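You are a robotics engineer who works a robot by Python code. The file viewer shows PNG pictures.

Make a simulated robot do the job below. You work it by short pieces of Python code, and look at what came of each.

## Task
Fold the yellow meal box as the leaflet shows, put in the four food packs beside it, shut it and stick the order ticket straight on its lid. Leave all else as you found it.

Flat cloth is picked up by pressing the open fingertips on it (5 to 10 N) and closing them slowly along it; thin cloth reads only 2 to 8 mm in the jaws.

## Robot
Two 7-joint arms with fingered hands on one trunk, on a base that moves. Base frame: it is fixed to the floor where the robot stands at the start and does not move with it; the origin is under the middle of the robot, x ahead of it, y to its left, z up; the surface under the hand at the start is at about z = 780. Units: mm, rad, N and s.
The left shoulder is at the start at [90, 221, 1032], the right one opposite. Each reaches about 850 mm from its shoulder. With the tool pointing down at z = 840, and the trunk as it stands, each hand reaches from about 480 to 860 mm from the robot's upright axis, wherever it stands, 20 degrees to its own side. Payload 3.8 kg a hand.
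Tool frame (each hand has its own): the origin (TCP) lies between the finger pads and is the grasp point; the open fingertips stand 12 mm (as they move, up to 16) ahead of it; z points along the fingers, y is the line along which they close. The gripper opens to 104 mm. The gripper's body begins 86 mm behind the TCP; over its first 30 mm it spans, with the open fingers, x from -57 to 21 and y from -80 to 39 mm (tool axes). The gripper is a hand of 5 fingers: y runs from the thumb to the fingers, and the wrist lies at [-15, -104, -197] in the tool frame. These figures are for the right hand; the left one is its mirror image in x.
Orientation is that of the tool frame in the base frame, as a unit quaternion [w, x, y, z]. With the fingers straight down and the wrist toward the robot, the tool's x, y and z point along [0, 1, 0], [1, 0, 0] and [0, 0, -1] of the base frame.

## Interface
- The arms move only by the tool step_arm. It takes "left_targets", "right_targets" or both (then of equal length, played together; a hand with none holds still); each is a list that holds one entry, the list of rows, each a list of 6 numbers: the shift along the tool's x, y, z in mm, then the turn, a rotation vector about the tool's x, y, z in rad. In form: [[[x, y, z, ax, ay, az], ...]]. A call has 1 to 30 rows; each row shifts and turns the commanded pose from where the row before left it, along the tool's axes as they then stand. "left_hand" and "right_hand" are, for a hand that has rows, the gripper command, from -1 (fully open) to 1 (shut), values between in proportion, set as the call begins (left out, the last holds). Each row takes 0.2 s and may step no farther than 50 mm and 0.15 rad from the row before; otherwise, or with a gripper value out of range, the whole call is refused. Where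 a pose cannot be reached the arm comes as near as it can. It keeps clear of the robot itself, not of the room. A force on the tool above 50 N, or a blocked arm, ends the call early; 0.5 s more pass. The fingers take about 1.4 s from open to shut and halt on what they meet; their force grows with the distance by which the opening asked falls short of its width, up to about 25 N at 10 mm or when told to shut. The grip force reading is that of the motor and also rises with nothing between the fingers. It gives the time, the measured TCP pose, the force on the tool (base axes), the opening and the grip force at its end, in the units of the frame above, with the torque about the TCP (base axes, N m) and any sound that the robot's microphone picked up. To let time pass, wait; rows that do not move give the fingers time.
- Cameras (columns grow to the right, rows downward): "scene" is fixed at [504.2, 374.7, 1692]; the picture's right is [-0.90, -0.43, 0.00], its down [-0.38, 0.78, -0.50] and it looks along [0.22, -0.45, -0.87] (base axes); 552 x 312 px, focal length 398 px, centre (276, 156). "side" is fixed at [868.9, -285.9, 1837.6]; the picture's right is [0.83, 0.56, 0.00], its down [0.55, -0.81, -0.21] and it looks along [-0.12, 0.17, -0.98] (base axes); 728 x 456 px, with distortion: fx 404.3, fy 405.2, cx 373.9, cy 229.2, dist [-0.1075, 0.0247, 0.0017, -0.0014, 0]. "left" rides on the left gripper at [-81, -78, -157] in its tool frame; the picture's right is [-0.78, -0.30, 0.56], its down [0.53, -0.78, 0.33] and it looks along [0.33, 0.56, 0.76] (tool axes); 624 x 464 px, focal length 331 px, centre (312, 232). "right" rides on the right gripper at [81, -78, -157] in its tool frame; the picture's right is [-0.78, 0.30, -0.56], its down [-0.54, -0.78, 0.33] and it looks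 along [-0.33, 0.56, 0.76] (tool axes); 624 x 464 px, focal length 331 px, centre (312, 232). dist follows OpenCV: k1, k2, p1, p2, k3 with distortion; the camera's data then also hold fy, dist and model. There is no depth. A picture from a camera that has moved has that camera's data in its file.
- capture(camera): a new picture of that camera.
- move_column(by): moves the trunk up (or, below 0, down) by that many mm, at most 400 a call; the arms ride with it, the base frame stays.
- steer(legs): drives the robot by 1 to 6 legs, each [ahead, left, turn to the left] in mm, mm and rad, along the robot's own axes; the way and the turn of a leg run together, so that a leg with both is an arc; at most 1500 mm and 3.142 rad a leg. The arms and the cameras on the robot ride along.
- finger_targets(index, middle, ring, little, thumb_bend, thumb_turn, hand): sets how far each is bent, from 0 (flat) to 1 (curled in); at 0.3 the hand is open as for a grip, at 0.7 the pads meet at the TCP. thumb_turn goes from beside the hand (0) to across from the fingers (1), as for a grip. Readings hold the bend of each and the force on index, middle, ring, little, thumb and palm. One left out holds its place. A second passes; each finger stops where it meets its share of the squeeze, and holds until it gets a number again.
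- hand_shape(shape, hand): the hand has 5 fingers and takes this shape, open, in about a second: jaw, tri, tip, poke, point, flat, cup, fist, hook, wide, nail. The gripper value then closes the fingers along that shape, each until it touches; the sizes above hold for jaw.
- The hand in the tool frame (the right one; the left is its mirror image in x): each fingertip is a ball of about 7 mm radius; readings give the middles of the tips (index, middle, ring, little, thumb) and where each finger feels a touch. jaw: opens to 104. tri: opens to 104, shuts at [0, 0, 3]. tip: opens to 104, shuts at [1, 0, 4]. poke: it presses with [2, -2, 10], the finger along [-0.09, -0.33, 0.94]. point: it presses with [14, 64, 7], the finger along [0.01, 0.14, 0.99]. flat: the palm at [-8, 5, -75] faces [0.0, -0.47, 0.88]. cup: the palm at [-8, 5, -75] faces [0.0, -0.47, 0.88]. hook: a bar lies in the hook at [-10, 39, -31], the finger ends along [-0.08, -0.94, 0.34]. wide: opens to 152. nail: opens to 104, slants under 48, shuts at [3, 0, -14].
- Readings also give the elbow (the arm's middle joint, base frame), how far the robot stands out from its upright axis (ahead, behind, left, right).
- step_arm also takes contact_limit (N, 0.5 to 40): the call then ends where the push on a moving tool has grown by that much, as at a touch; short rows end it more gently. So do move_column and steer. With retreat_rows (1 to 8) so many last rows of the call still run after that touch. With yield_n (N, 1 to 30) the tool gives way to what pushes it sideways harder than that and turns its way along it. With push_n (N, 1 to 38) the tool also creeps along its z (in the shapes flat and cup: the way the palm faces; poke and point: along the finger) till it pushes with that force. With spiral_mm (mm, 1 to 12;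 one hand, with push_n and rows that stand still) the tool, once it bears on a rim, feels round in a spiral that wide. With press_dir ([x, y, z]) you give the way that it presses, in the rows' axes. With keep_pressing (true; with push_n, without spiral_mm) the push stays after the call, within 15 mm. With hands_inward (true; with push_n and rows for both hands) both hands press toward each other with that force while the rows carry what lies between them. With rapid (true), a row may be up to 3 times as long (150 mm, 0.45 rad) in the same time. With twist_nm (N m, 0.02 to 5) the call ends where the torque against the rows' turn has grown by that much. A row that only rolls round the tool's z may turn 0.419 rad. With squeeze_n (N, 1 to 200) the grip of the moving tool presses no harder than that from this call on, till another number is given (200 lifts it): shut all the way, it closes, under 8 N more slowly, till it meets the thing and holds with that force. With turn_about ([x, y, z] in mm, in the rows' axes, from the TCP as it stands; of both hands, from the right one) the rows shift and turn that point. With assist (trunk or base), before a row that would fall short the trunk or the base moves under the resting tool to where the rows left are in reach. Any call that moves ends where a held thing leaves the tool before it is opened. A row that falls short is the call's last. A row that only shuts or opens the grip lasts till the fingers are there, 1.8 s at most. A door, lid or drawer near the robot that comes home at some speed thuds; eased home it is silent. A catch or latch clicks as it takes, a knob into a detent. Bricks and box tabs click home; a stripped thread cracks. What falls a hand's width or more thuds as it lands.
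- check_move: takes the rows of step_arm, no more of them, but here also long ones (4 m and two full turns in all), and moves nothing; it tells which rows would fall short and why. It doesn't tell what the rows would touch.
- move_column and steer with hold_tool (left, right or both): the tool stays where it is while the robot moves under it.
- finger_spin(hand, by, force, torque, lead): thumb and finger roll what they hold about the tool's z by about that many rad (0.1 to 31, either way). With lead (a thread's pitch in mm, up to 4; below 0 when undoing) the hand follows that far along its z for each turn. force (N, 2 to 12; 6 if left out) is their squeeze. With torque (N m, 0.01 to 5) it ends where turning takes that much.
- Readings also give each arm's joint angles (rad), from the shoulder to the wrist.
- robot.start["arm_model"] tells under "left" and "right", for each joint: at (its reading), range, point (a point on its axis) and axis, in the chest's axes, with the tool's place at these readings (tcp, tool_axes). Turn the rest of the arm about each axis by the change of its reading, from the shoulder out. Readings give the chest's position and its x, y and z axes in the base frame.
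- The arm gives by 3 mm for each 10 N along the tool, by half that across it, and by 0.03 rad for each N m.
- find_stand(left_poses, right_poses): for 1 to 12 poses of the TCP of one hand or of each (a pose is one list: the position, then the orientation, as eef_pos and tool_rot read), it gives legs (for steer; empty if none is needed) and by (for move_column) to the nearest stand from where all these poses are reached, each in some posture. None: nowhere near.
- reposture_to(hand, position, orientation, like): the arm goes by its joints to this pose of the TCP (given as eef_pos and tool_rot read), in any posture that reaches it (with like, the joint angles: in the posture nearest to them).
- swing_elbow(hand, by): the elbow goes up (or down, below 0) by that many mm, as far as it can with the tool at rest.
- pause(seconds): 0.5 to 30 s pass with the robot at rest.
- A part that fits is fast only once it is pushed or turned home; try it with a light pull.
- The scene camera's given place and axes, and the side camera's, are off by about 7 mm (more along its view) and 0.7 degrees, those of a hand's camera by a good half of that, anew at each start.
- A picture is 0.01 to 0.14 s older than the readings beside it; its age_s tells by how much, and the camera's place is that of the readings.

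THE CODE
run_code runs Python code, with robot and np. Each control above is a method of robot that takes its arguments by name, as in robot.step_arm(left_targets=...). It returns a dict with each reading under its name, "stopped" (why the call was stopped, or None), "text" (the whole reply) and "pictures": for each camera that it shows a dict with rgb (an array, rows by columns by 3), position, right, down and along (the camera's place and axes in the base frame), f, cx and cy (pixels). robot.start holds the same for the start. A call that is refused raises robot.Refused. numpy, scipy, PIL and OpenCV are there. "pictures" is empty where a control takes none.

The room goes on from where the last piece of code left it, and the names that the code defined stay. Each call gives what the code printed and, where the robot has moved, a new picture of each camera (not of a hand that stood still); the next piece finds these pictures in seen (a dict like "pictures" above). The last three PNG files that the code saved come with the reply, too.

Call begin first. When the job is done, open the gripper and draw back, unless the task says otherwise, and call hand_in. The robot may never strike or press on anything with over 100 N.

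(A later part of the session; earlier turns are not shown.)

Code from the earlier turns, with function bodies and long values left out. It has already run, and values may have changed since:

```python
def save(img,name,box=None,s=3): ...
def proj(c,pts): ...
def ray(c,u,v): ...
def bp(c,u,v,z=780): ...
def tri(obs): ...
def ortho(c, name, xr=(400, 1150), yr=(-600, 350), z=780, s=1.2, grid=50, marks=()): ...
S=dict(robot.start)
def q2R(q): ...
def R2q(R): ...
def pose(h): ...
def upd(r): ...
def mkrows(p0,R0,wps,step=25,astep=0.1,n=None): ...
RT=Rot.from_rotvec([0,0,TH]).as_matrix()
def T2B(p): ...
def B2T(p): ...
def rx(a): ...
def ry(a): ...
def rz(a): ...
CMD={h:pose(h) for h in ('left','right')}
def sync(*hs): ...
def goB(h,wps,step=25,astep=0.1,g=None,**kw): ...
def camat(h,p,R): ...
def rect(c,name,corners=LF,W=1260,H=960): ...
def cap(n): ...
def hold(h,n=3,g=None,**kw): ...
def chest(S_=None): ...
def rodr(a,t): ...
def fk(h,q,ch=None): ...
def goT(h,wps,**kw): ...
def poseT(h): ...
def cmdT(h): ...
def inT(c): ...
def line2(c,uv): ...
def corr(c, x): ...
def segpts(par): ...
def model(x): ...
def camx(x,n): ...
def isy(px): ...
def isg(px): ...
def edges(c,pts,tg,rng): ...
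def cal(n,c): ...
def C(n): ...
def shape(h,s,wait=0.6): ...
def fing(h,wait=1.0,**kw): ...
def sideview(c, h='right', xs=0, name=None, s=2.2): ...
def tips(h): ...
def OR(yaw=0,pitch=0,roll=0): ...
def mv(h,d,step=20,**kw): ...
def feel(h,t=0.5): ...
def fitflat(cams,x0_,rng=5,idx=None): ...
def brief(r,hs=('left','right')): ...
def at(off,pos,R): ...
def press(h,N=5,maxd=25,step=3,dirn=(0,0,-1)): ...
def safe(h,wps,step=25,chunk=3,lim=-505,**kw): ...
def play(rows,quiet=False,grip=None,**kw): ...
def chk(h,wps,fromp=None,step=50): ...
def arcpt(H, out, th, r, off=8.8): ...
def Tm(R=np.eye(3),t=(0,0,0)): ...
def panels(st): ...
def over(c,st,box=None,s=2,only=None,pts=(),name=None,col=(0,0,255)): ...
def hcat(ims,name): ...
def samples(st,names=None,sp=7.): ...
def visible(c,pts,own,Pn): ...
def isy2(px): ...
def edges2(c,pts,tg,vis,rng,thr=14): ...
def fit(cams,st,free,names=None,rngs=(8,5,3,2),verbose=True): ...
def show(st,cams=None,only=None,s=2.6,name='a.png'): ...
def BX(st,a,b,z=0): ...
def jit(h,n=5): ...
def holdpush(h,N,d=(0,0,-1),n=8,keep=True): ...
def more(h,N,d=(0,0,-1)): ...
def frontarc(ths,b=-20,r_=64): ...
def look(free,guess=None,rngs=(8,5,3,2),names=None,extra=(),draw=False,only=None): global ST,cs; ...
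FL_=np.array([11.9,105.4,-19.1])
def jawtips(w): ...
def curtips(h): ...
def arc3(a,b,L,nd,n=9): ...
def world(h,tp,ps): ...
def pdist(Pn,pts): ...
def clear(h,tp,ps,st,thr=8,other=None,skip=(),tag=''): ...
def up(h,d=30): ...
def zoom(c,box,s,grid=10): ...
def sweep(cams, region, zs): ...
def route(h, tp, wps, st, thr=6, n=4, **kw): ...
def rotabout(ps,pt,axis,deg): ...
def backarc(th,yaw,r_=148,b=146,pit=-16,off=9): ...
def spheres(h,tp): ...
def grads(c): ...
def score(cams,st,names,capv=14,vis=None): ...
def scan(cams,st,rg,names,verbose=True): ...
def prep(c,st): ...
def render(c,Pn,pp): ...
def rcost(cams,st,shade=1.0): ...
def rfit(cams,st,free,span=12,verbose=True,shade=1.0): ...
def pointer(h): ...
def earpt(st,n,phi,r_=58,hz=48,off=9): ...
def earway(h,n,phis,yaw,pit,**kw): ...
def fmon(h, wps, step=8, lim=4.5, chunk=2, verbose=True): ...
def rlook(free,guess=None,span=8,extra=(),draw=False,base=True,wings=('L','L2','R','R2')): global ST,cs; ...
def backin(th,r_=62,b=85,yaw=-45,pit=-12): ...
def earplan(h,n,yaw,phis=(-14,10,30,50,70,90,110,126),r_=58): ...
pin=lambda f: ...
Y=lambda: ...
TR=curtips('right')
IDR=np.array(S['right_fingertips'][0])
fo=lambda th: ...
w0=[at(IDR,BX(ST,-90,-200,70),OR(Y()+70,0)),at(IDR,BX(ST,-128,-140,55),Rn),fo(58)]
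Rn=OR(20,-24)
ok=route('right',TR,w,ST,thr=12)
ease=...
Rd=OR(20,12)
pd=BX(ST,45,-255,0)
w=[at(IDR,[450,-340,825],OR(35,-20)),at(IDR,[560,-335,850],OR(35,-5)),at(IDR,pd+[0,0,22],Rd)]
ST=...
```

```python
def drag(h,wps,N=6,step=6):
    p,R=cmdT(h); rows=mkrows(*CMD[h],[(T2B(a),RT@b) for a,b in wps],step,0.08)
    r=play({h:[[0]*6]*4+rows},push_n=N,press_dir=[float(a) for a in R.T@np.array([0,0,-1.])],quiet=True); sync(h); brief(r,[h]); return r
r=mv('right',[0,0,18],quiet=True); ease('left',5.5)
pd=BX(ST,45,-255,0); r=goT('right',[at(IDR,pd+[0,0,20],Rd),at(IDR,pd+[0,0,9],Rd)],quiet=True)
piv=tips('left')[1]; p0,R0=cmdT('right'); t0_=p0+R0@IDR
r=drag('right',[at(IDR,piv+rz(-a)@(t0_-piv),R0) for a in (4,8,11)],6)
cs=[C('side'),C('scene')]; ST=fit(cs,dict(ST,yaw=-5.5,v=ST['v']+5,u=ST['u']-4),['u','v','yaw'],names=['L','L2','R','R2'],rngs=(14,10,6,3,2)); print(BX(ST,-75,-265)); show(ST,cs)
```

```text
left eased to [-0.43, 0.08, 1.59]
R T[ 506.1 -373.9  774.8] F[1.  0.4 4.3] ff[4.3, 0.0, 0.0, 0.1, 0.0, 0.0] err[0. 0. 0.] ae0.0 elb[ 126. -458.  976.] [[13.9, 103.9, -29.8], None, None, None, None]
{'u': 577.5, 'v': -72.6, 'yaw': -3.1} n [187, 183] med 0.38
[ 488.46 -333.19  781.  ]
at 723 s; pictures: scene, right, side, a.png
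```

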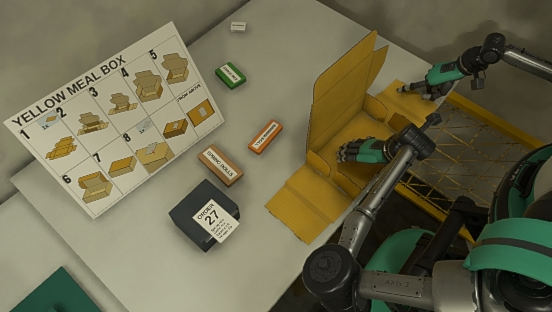

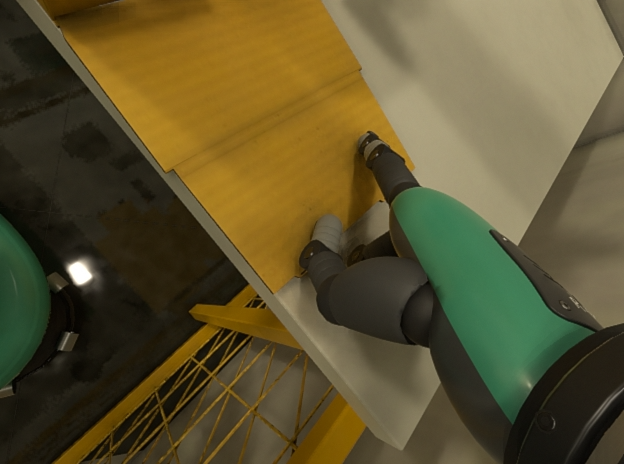

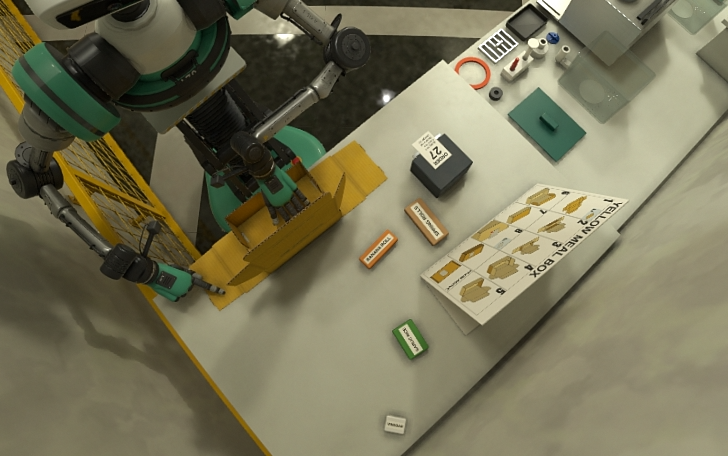

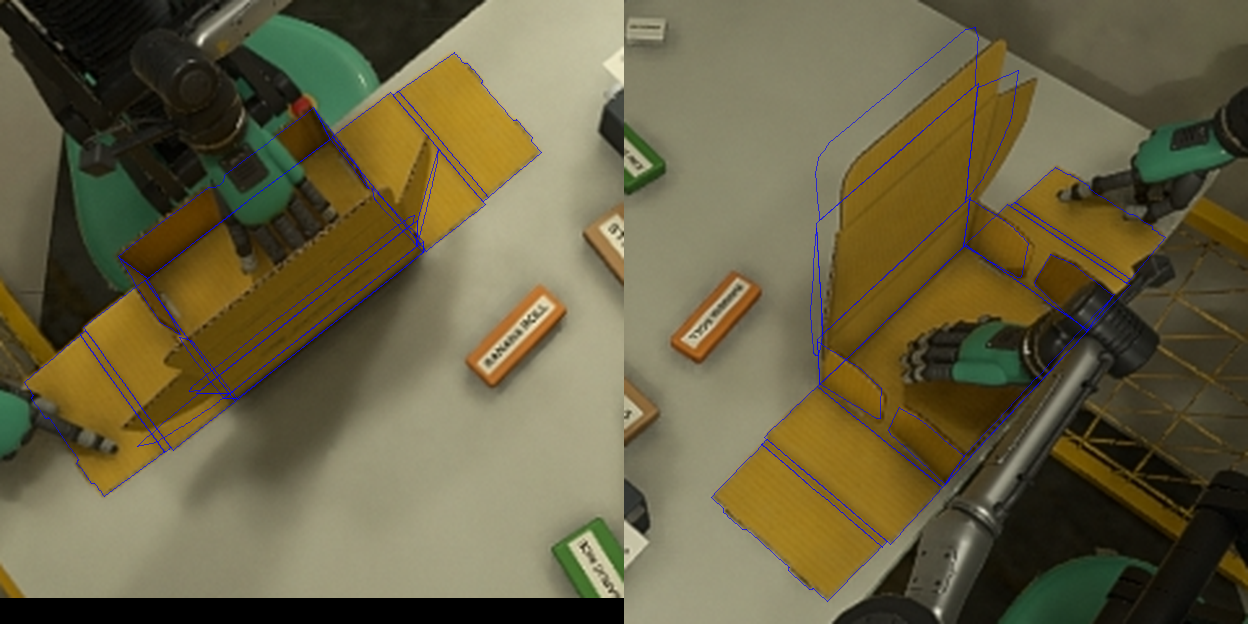

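```python
p0,R0=cmdT('right'); t0_=p0+R0@IDR
r=drag('right',[at(IDR,piv+rz(-a)@(t0_-piv),R0) for a in (4.5,)],6)
r=mv('right',[0,0,30],step=15,quiet=True); more('left',18)
cs=[C('side'),C('scene')]; ST=fit(cs,dict(ST,yaw=-7,v=ST['v']+3,u=ST['u']-2),['u','v','yaw'],names=['L','L2','R','R2'],rngs=(10,6,3,2)); print(BX(ST,-75,-265))
ST=rfit(cs,dict(ST,B=90),['B','lid','F','FR','BR'],span=6)
fing('right',index=0,wait=1.0); TR=curtips('right'); IDR=np.array(S['right_fingertips'][0])
```

```text
R T[ 484.7 -370.2  773.7] F[ 2.1 -1.3  6.1] ff[5.8, 0.0, 0.1, 0.0, 0.1, 0.0] err[0. 0. 0.] ae0.0 elb[ 102. -454.  977.] [[12.4, 104.0, -29.0], None, None, None, None]
left pressing [-3.3  1.5 15.9] [0.1, 16.1, 0.0, 0.0, 0.0, 0.0]
{'u': 575.5, 'v': -70.0, 'yaw': -7.7} n [198, 173] med 0.4
[ 465.45 -322.51  781.  ]
{'B': 88.7, 'lid': -0.7, 'F': 83.4, 'FR': 86.3, 'BR': 84.3}
right [0.0, 1.0, 1.0, 1.0, 0.99, 0.87] [[12.4, 96.5, -25.0], [-9.5, -6.9, -57.0], [-25.4, -10.5, -61.7], [-36.9, -9.8, -67.5], [17.9, 30.5, -26.2]]
at 738 s; pictures: scene, right, left, side
```

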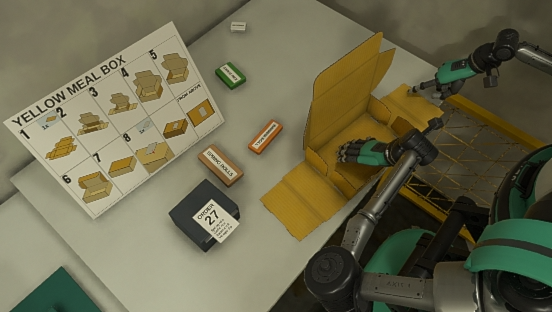

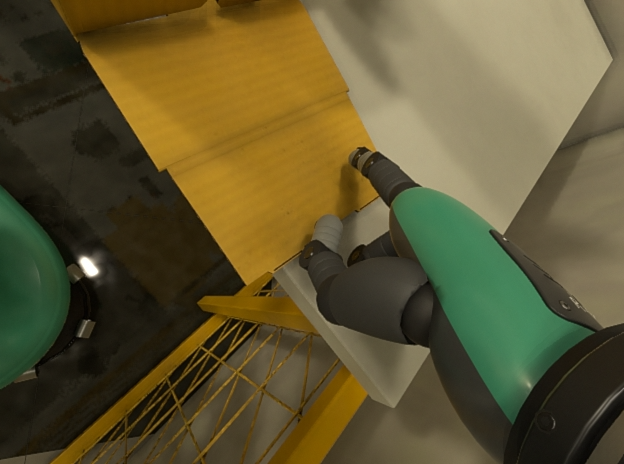

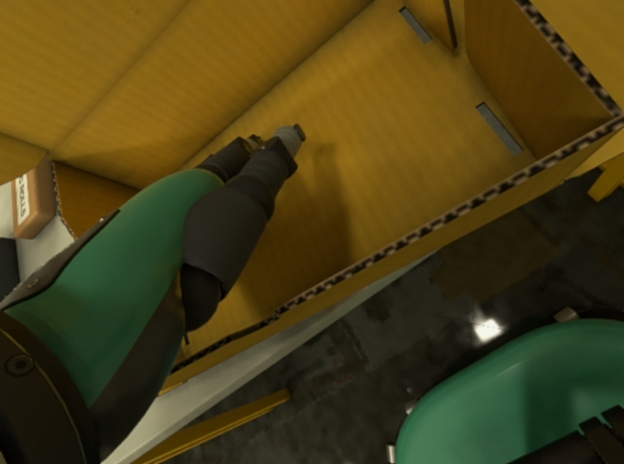

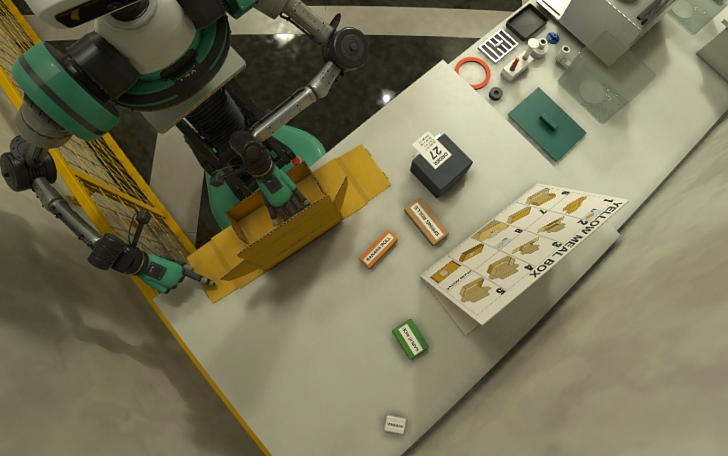

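```python
def wingpt(side,al,r_,a,off=9):
    s=1 if side=='L' else -1
    return arcpt(BX(ST,a,s*123.5),rz(Y())@np.array([0,s,0.]),al,r_,off)
Rn=OR(20,-24)
w=[at(IDR,[520,-340,840],OR(35,-10)),at(IDR,[440,-335,820],OR(35,-22)),at(IDR,[435,-322,766],Rn),at(IDR,[480,-308,767],Rn)]
ok=route('right',TR,w,ST,thr=8)
plan=[(8,-58,22,-24),(20,-50,30,-24),(35,-45,42,-24),(50,-40,55,-22),(62,-35,62,-20)]
W=[at(IDR,wingpt('R',al,122,a),OR(yw,pt)) for al,a,yw,pt in plan]
for w_,(al,*_) in zip(W,plan): clear('right',TR,w_,dict(ST,R=al),thr=10,tag=str(al),other=('left','flat',poseT('left')))
print(ok,chk('right',w+W))
if ok: r=safe('right',w,step=20); print(tips('right')[0])
```

```text
right near: {'R2': (3.0, 'i6', np.float64(4.0))}
8 r reach 356 R2:i6:-3 table:i8:7
20 r reach 355 R2:i5:1
35 r reach 363 R2:i8:1
50 r reach 374 R2:i8:1
62 r reach 375 R2:i8:1
True True
R T[ 406.9 -348.4  702.2] F[0.9 0.5 0.9] ff[0.0, 0.0, 0.0, 0.1, 0.0, 0.0] err[-4.1 -2.1 -2.7] ae1.1 elb[ -21. -309.  989.] 
[ 476.85 -308.96  762.11]
at 744 s; pictures: scene, right, side
```

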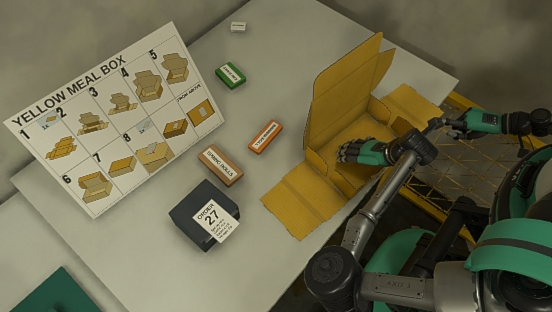

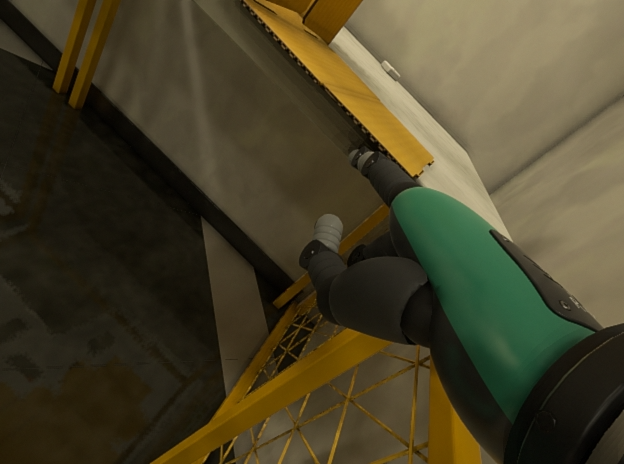

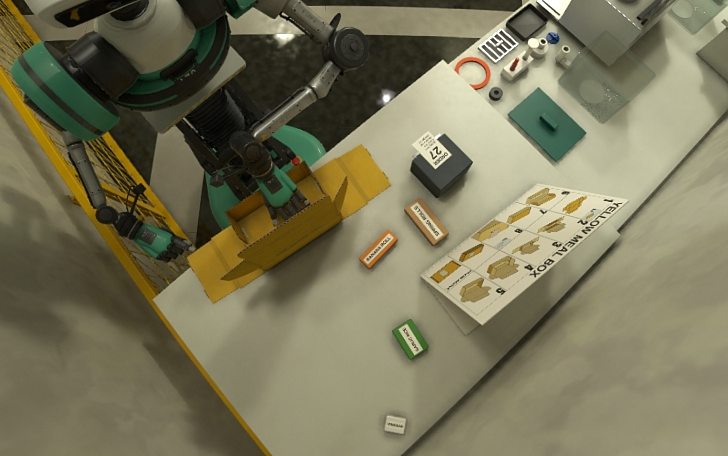

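```python
r=goT('right',[at(IDR,[482,-307,775],Rn),at(IDR,[483,-306,792],Rn)],step=6)
if fmon('right',W[:3],lim=4.5): rlook(['R','R2'],dict(R=33),span=7,wings=('L','L2','F'))
if fmon('right',W[3:],lim=4.5): rlook(['R','R2','FR','BR'],dict(R=60),span=7,wings=('L','L2','F'),draw=True)
print(B2T(S['right_elbow']))
```

```text
R T[ 409.5 -346.9  727.4] F[-0.7  0.8 -0.7] ff[0.5, 0.1, 0.0, 0.0, 0.0, 0.0] err[-4.5 -2.6 -2.5] ae1.2 elb[ -29. -333. 1008.] [[10.9, 86.4, -42.4], None, None, None, None]
right forces [0.5, 0.7, 1.0, 1.4, 1.4]
{'u': 575.7, 'v': -69.8, 'yaw': -7.7} n [163, 149] med 0.37
{'R': 31.7, 'R2': 0.0}
right forces [1.3, 1.1, 1.2, 1.0, 1.0]
{'u': 575.7, 'v': -69.7, 'yaw': -7.7} n [163, 149] med 0.37
{'R': 62.6, 'R2': 0.5, 'FR': 71.5, 'BR': 81.5}
[  98.33 -483.27 1019.5 ]
at 755 s; pictures: scene, right, side, a.png
```

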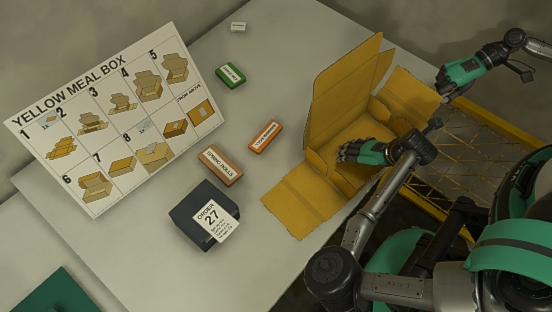

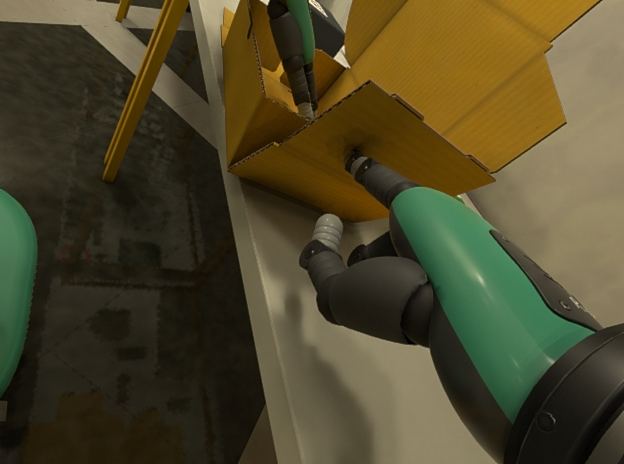

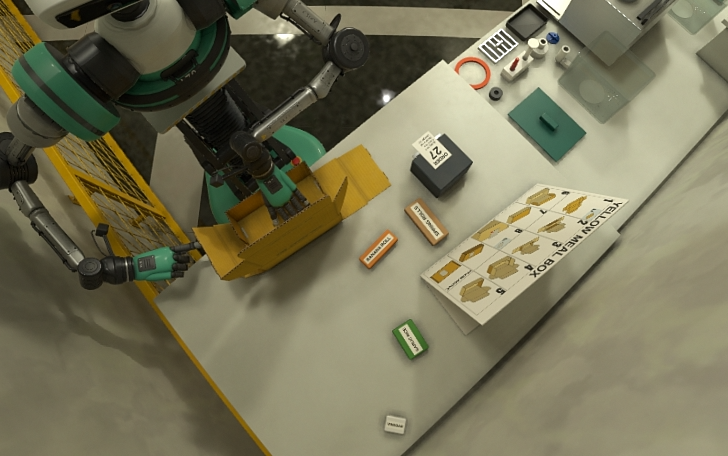

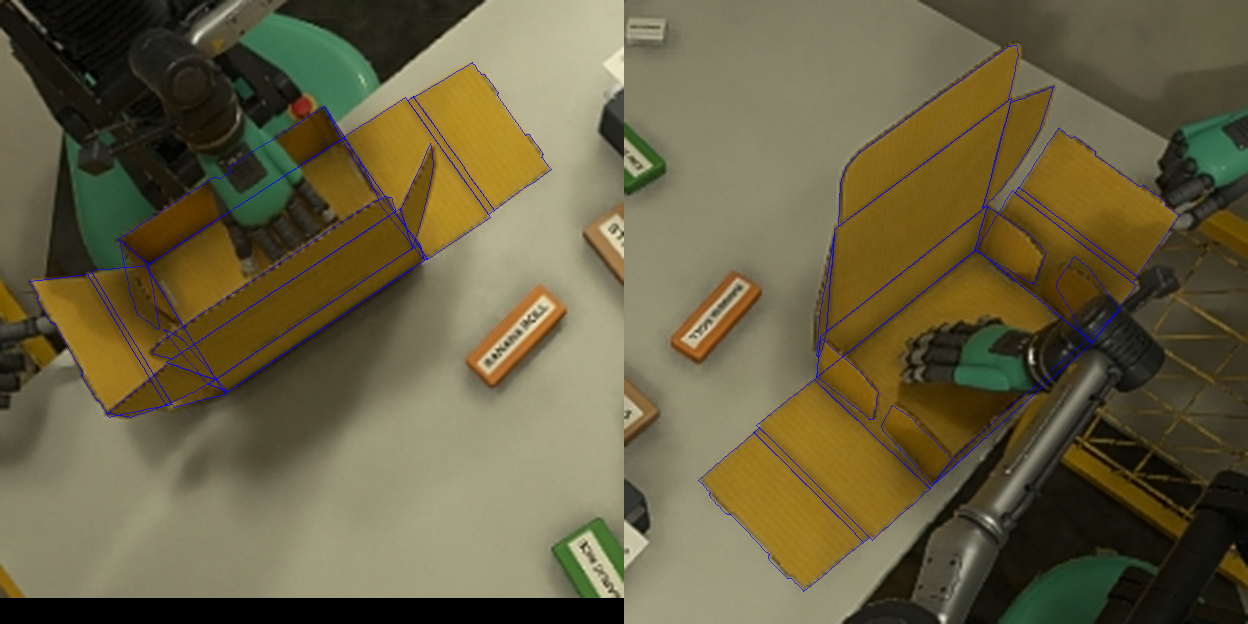

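```python
def sidept(side,a,x,z):
    s=1 if side=='L' else -1
    return BX(ST,a,s*(123.5+x),z)
def rollxz(psi,rho=58,off=9,al=90):
    ph=psi-al; p1=min(ph,90)*1.0 if ph<0 else ph/2
    u=lambda t: np.array([np.cos(np.radians(t)),np.sin(np.radians(t))])
    return 79*u(al)+7.5*u(al+p1)+rho*u(psi)+off*u(psi-90)
def rollst(side,psi,al=90): return {side:al,side+'1':(psi-al)/2,side+'2':(psi-al)/2}
W=[at(IDR,wingpt('R',75,132,-25),OR(Y()+78,-18)),at(IDR,wingpt('R',90,142,-15),OR(Y()+85,-15))]
plan=[(110,-10),(130,0),(150,10),(170,18),(190,24)]
W2=[at(IDR,sidept('R',-15,*rollxz(ps)),OR(Y()+85,pt)) for ps,pt in plan]
for w_,(ps,_) in zip(W2,plan): clear('right',TR,w_,dict(ST,**rollst('R',ps)),thr=12,tag=str(ps),other=('left','flat',poseT('left')))
clear('left','flat',poseT('left'),dict(ST,**rollst('R',190)),thr=15)
more('left',19)
if chk('right',W+W2) and fmon('right',W,lim=4):
    print(B2T(S['right_elbow']))
    rlook(['R','R2','FR','BR'],dict(R=88,FR=90,BR=90),span=5,wings=('L','L2','F'))
    fmon('right',W2[:2],lim=4); print(B2T(S['right_elbow']))
    rlook(['R','R1','R2'],rollst('R',128),span=9,wings=('L','L2','F'),extra=['right'],draw=True)
```

```text
110 r reach 375 R2:i8:1
130 r reach 358 R2:i8:1
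150 r reach 352 R2:i8:1
170 r reach 355 R2:i8:1
190 r reach 361 R2:i8:1
 l reach 378 base:m8:-2 F:t1:8 R2:t5:-6 table:m8:0
left pressing [-3.   1.  17.6] [0.0, 17.6, 0.1, 0.0, 0.1, 0.0]
right forces [0.9, 0.8, 0.7, 0.9, 0.6, 0.6]
[ 204.52 -522.65 1057.1 ]
{'u': 575.9, 'v': -69.8, 'yaw': -7.7} n [162, 150] med 0.38
{'R': 91.1, 'R2': 0.1, 'FR': 84.8, 'BR': 88.1}
right forces [1.3, 1.5, 2.0]
[ 250.98 -523.02 1068.5 ]
{'u': 575.3, 'v': -69.6, 'yaw': -7.9} n [145, 149, 86] med 0.32
{'R': 88.6, 'R1': 25.9, 'R2': 19.0}
at 766 s; pictures: scene, right, side, a.png
```

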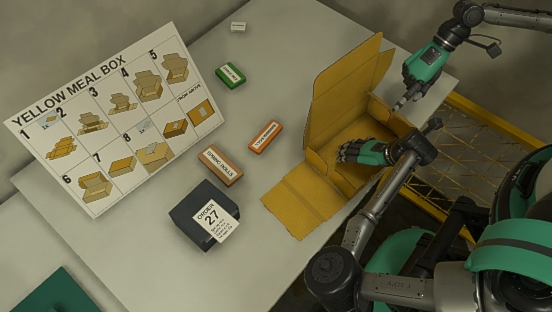

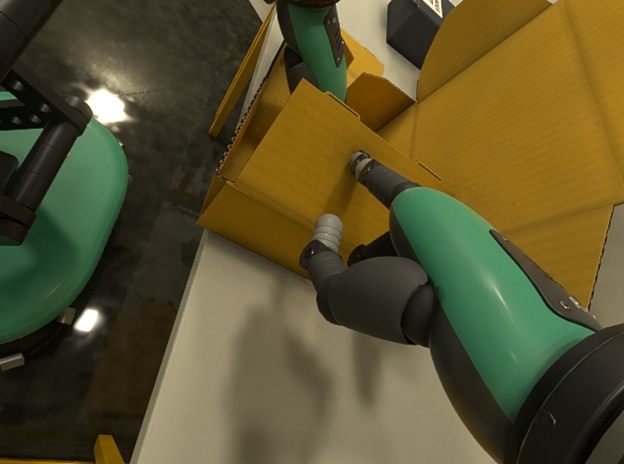

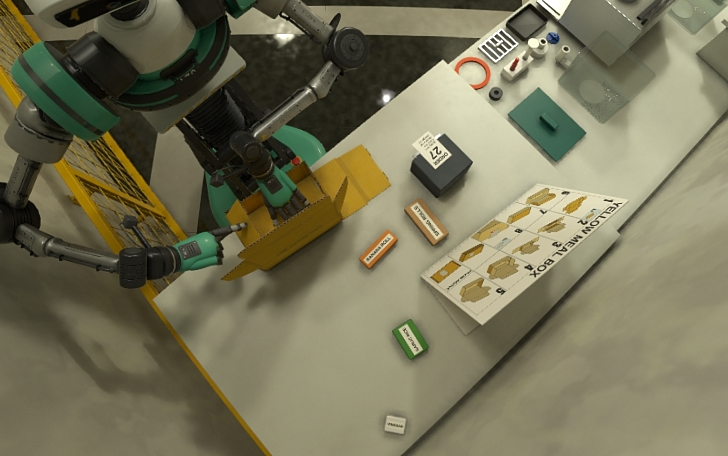

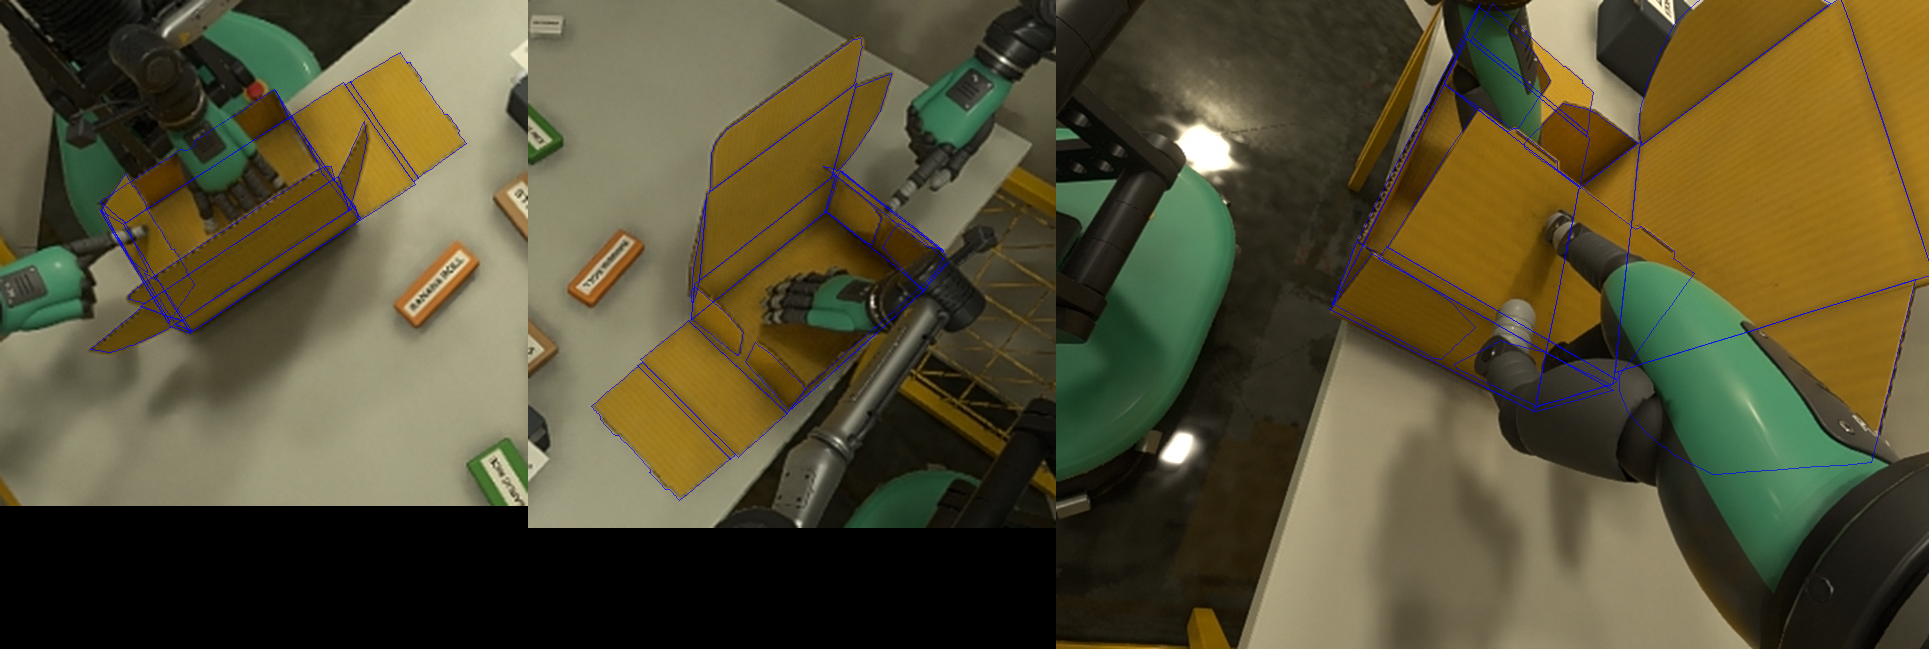

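```python
w=[W2[0],at(IDR,wingpt('R',88,142,-15),OR(Y()+82,-15)),at(IDR,wingpt('R',65,140,-15),OR(Y()+76,-15)),at(IDR,sidept('R',-10,125,115),OR(Y()+70,-15))]
r=safe('right',w,step=18,lim=-530); print(B2T(S['right_elbow']))
ease('left',9)
r=drag('left',[(cmdT('left')[0]+[45,25,0],cmdT('left')[1])],7)
r=mv('left',[3,0,30],step=14,quiet=True); robot.pause(seconds=0.5)
cs=[C('side'),C('scene')]
ST=fit(cs,dict(ST,u=ST['u']+42,v=ST['v']+23,R=55,R1=6,R2=6),['u','v','yaw'],names=['L','L2','F'],rngs=(14,10,6,3,2))
cs.append(C('right')); ST=rfit(cs,ST,['R','R1','R2','B','lid','F'],span=8); show(ST,cs,s=2.2)
```

```text
swing [ 203. -523. 1055.]
swing [ 162. -487. 1000.]
R T[ 498.5 -396.5  844.6] F[ 0.8 -0.1 -0.3] ff[0.1, 0.0, 0.0, 0.0, 0.0, 0.0] err[-3.3  0.4 -2.3] ae1.3 elb[ 122. -476.  997.] 
[ 121.55 -475.52  996.9 ]
left eased to [3.24, -1.33, 8.62]
L T[548.3 -28.7 794.2] F[-1.5 -0.7  4.6] ff[0.0, 3.7, 0.1, 0.0, 0.0, 0.0] err[0. 0. 0.] ae0.0 elb[ 411.  311. 1010.] [None, [12.5, 106.9, -13.9], None, None, None]
{'u': 610.1, 'v': -47.2, 'yaw': -7.4} n [163, 136] med 0.39
{'R': 64.7, 'R1': -0.5, 'R2': 4.0, 'B': 90.8, 'lid': -1.2, 'F': 82.8}
at 782 s; pictures: scene, right, left, side, a.png
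```

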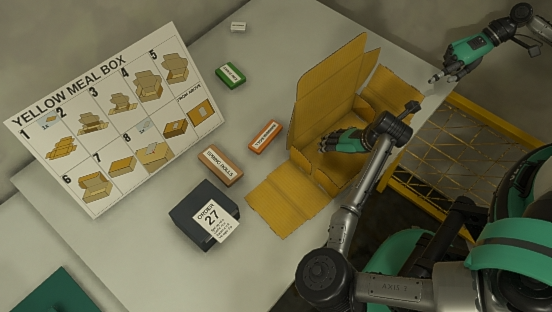

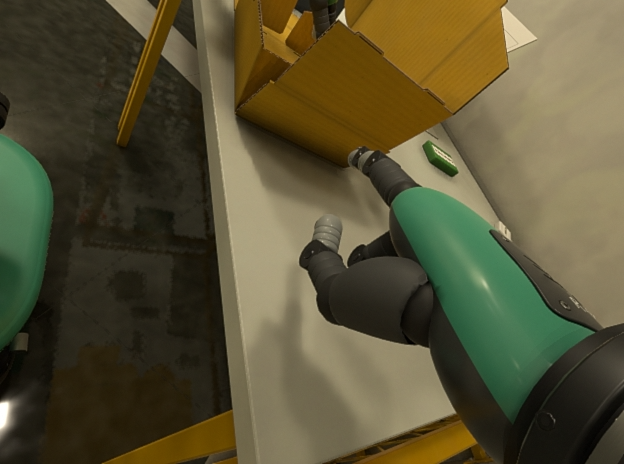

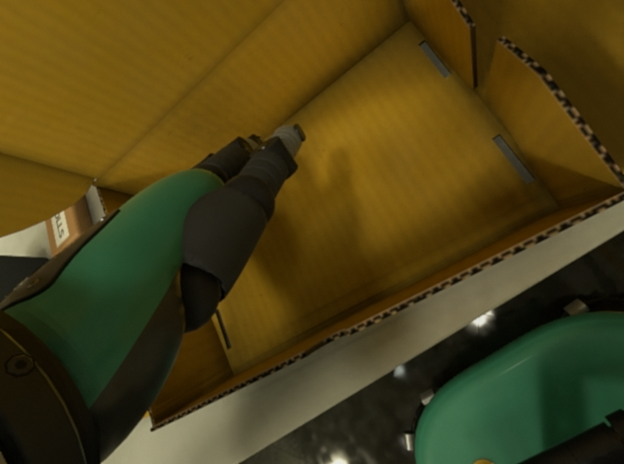

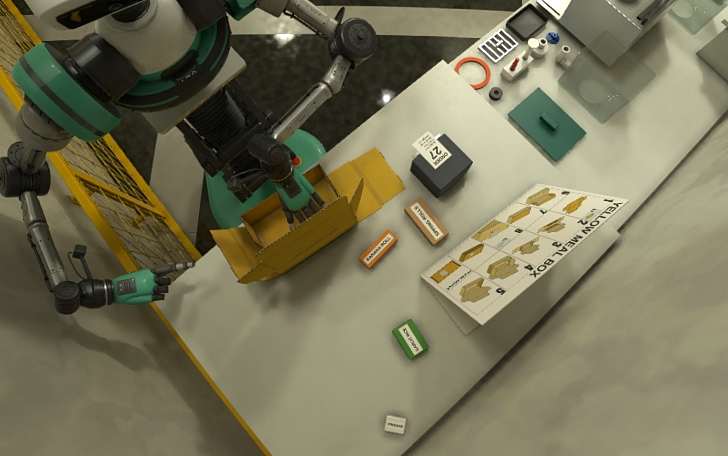

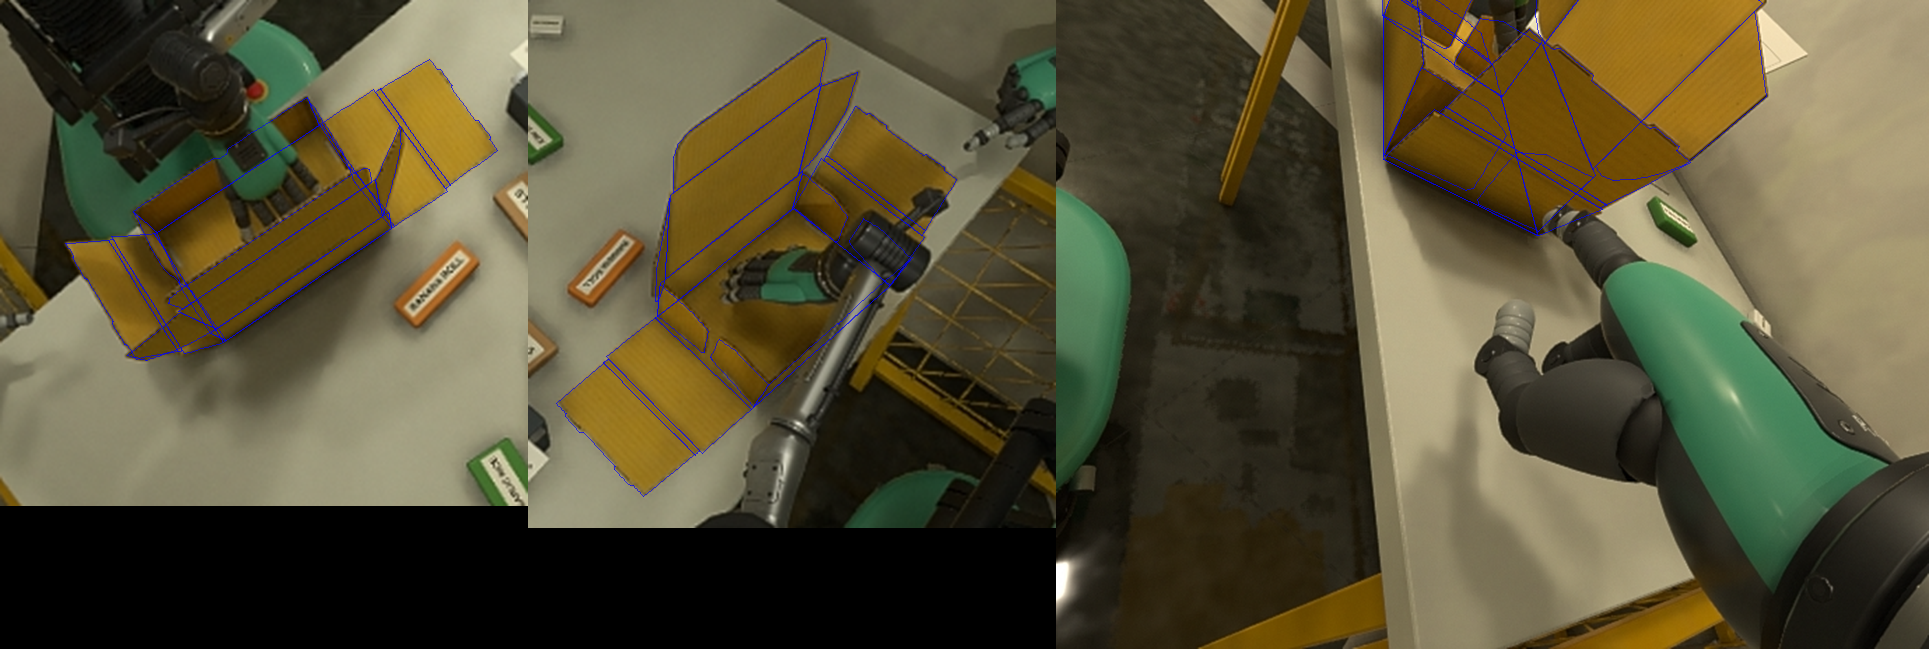

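```python
RHl=OR(Y()-3,16)
w=[at(FL_,BX(ST,40,42,35),RHl),at(FL_,BX(ST,40,42,22),RHl)]
if route('left','flat',w,ST,thr=8): r=goT('left',w,quiet=True); press('left',19,maxd=25); more('left',19)
shape('right','jaw',1.0); r=hold('right',3,g=-1,quiet=True,squeeze_n=200); print(S['right_width'])
rlook(['R'],span=4,wings=('L','L2','F'))
def jawpose(side,xz,pit,w_,a=-3):
    h='right' if side=='R' else 'left'; s=1 if side=='R' else -1
    off=jawtips(w_)[1]*[s,1,1]; Rm=OR(Y()+90*s,pit); ps=at(off,sidept(side,a,*xz),Rm)
    th=rz(-Y())@(ps[0]+Rm@(jawtips(w_)[4]*[s,1,1])-BX(ST,0,0))
    return ps,(round(-s*th[1]-123.5,1),round(th[2],1))
def gval(w_): return float(np.clip(1-2*w_/104,-1,1))
JP=[(55,55,-48,104),(75,75,-52,104),(90,90,-54,104),(90,115,-52,104),(90,140,-47,104),(90,165,-40,104),(90,180,-30,66),(90,200,-17,58),(90,220,-6,48),(90,240,3,33),(90,258,6,18),(90,270,5,9)]
for al,ps,pit,w_ in JP:
    pz,th=jawpose('R',rollxz(ps,55,8.5,al),pit,w_)
    clear('right',jawtips(w_),pz,dict(ST,**rollst('R',max(ps,65),max(al,65))),thr=10,tag=f'{ps} thumb{th}',other=('left','flat',poseT('left')))
print(chk('right',[jawpose('R',rollxz(ps,55,8.5,al),pit,w_)[0] for al,ps,pit,w_ in JP]))
clear('left','flat',poseT('left'),dict(ST,**rollst('R',190)),thr=25)
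```

```text
L T[548.8  -1.9 799.6] F[-0.5  0.4  2.5] ff[0.1, 2.2, 0.0, 0.1, 0.1, 0.1] err[0. 0. 0.] ae0.0 elb[ 401.  331. 1017.] [None, [10.0, 108.6, -14.8], None, None, None]
  STOP: stopped in row 7 (left hand): the force on the tool changed by as much as was asked; the commanded pose now lies on the row's line, as far along as the tool got {}
left pressing [-2.6  2.4 13.9] [0.0, 14.3, 0.1, 0.1, 0.0, 0.0] [None, [10.2, 107.1, -16.0], None, None, None]
[[646.2, -31.0, 793.2], [657.3, -10.2, 786.8], [652.0, 10.9, 792.1], [638.2, 35.8, 809.7], [607.4, -53.4, 824.2]]
left pressing [-2.6  2.8 17.1] [0.0, 17.1, 0.0, 0.0, 0.0, 0.0]
101.6
{'u': 610.9, 'v': -47.4, 'yaw': -7.3} n [162, 136] med 0.31
{'R': 64.4}
55 thumb(np.float64(168.8), np.float64(23.7)) r reach 514 
75 thumb(np.float64(119.2), np.float64(41.7)) r reach 494 R2:m8:0
90 thumb(np.float64(79.6), np.float64(46.2)) r reach 484 R2:m8:0
115 thumb(np.float64(57.2), np.float64(47.0)) r reach 473 R2:m8:0
140 thumb(np.float64(42.3), np.float64(41.7)) r reach 463 R2:m8:0
165 thumb(np.float64(36.6), np.float64(32.1)) r reach 453 R2:m8:0
180 thumb(np.float64(10.4), np.float64(53.5)) r reach 431 FR:t9:-1 R:t9:2 R2:m8:0
200 thumb(np.float64(9.4), np.float64(52.4)) r reach 417 FR:t9:-2 R:t9:1 R2:m8:1
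220 thumb(np.float64(8.3), np.float64(48.0)) r reach 412 FR:t9:-3 R:t9:0 R2:m8:0
240 thumb(np.float64(5.7), np.float64(41.2)) r reach 413 FR:t9:-6 R:t9:-3 R1:t5:9 R2:i8:0
258 thumb(np.float64(5.5), np.float64(32.3)) r reach 415 FR:t9:-6 R:t9:-3 R1:t4:8 R2:i8:0
270 thumb(np.float64(7.8), np.float64(27.1)) r reach 416 FR:t9:-3 BR:r8:8 R:t9:-0 R2:i8:0
True
 l reach 385 base:m8:-2 F:t1:16 BL:l8:20 R2:t6:24 table:m8:-0
at 799 s; pictures: scene, right, left, side
```

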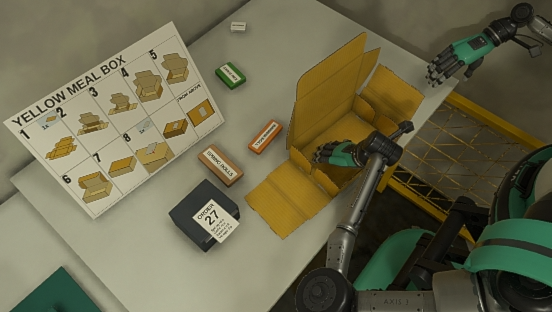

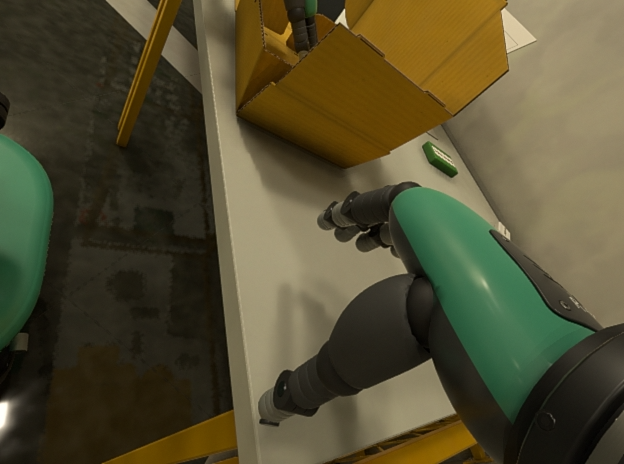

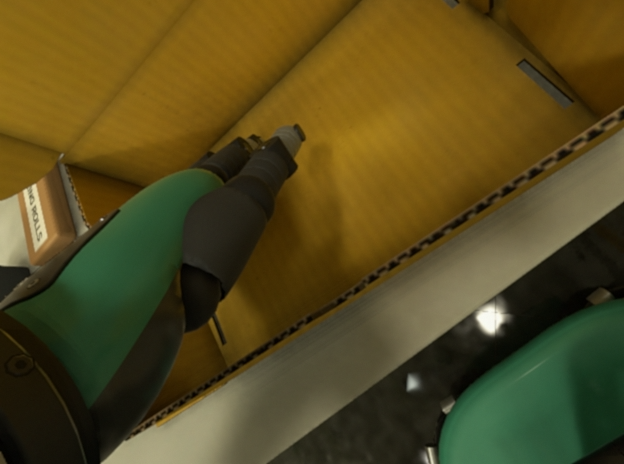

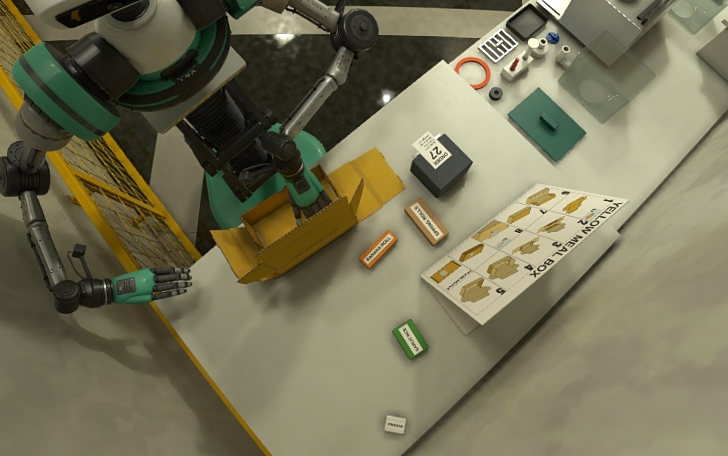

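```python
def jawrun(side,JP,lim=7,a=-3,rho=55):
    h='right' if side=='R' else 'left'
    for al,ps,pit,w_ in JP:
        pz,th=jawpose(side,rollxz(ps,rho,8.5,al),pit,w_,a)
        r=goT(h,[pz],step=7,astep=0.06,g=gval(w_),quiet=True)
        tp=(tips(h)-BX(ST,0,0))@rz(Y()); s=-1 if side=='R' else 1
        snd=[l for l in r['text'].split('\n') if 'sound' in l or 'click' in l or 'heard' in l]
        print(ps,'w',r[h+'_width'],'ff',r[h+'_finger forces'],'F',B2T(r[h+'_contact_force']).round(1),'mid',(s*tp[1,1]-123.5).round(),tp[1,2].round(),'th',(s*tp[4,1]-123.5).round(),tp[4,2].round(),'elb',B2T(S['right_elbow'])[1].round(),snd)
        if r['stopped'] or max(r[h+'_finger forces'])>lim: print('HALT'); return False
        if B2T(S['right_elbow'])[1]<-545: print('elbow'); return False
    return True
p0=jawpose('R',rollxz(58,55,8.5,58),-46,104)[0]
w=[(p0[0]+[0,-8,25],OR(Y()+85,-38)),p0]
if route('right','jaw',w,ST,thr=8):
    r=safe('right',w,lim=-520)
    if r and not r['stopped']:
        ok=jawrun('R',[(75,75,-52,104),(90,90,-54,104),(90,115,-52,104),(90,140,-47,104),(90,155,-42,90),(90,168,-36,76),(90,180,-30,65)])
        rlook(['R','R1','R2'],rollst('R',178),span=8,wings=('L','L2','F'),extra=['right'],draw=True)
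```

```text
R T[ 562.5 -292.8  850.8] F[0.5 0.1 0.4] ff[0.0, 0.0, 0.0, 0.1, 0.1, 0.1] err[-2.8  0.5 -5.7] ae1.2 elb[ 233. -438.  943.] 
75 w 101.6 ff [0.0, 0.1, 0.1, 0.0, 0.0, 0.0] F [ 0.4 -0.6  0.4] mid 45.0 128.0 th 122.0 36.0 elb -419.0 []
90 w 101.6 ff [0.0, 0.5, 0.1, 0.0, 0.0, 0.1] F [-0.2 -1.1 -0.9] mid 8.0 134.0 th 81.0 40.0 elb -406.0 []
115 w 100.3 ff [0.0, 1.7, 0.0, 0.1, 0.0, 0.0] F [ 0.1 -2.5  0.1] mid -15.0 130.0 th 59.0 38.0 elb -400.0 []
140 w 101.7 ff [0.0, 2.4, 0.0, 0.0, 0.1, 0.0] F [ 0.5 -2.3  1.6] mid -38.0 120.0 th 46.0 34.0 elb -406.0 []
155 w 88.1 ff [0.8, 1.4, 0.0, 0.0, 0.0, 0.0] F [-0.3 -0.4  3.2] mid -48.0 110.0 th 30.0 41.0 elb -408.0 []
168 w 75.8 ff [0.4, 1.4, 0.0, 0.1, 0.0, 0.1] F [-0.5 -1.3  1. ] mid -56.0 98.0 th 19.0 45.0 elb -413.0 []
180 w 63.9 ff [1.1, 1.0, 0.0, 0.0, 0.1, 0.0] F [0.  0.2 1.1] mid -61.0 85.0 th 10.0 48.0 elb -420.0 []
{'u': 610.9, 'v': -47.1, 'yaw': -7.3} n [137, 135, 71] med 0.31
{'R': 89.1, 'R1': 52.6, 'R2': 44.0}
at 811 s; pictures: scene, right, side, a.png
```

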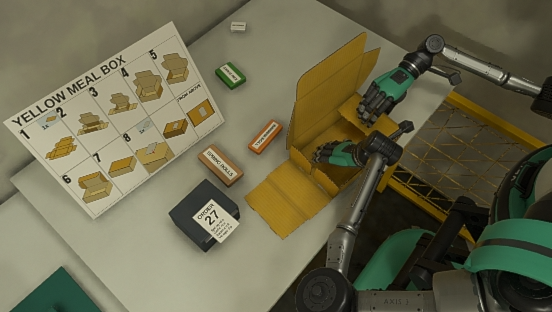

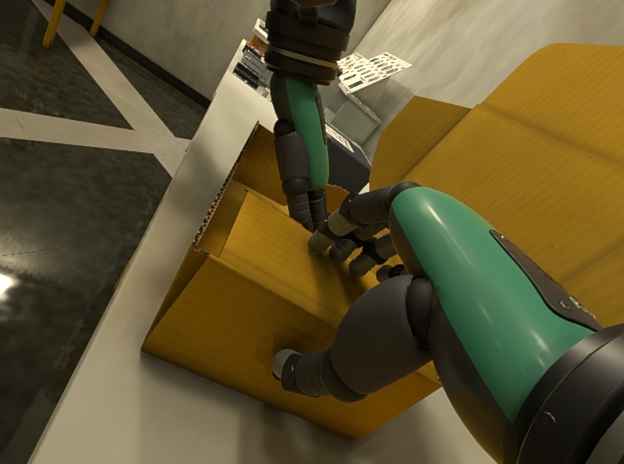

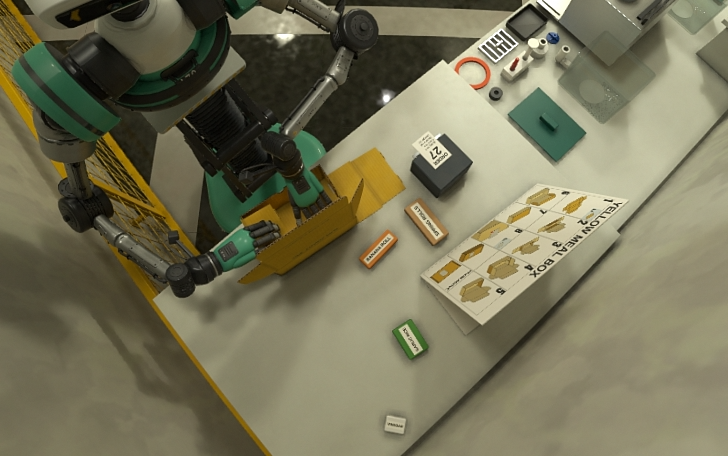

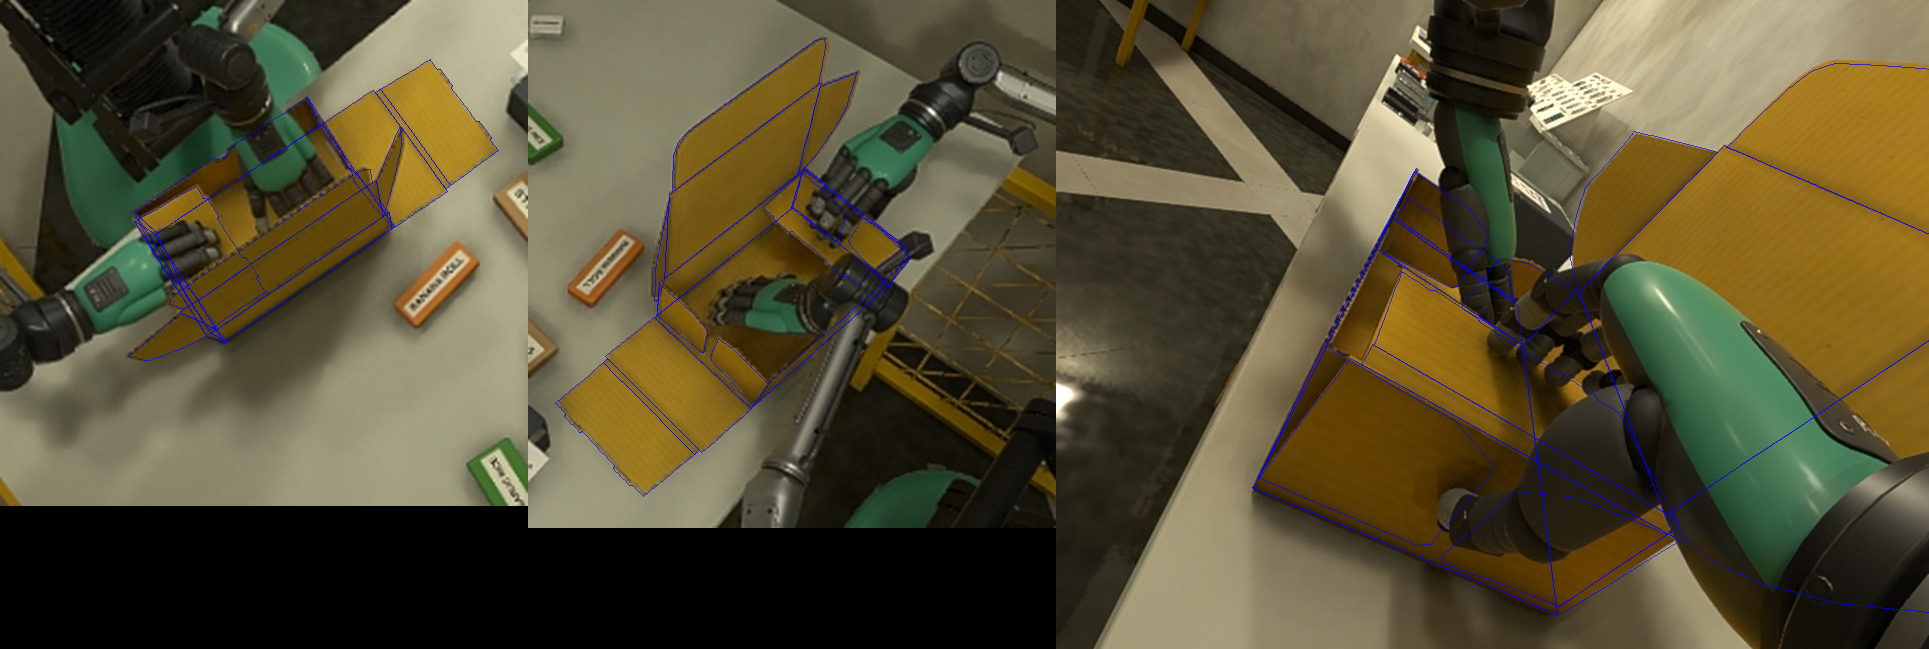

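```python
cs=[C('side'),C('scene'),C('right'),C('left')]
show(ST,cs[:2],s=2.6)
```

```text
at 811 s; pictures: a.png
```

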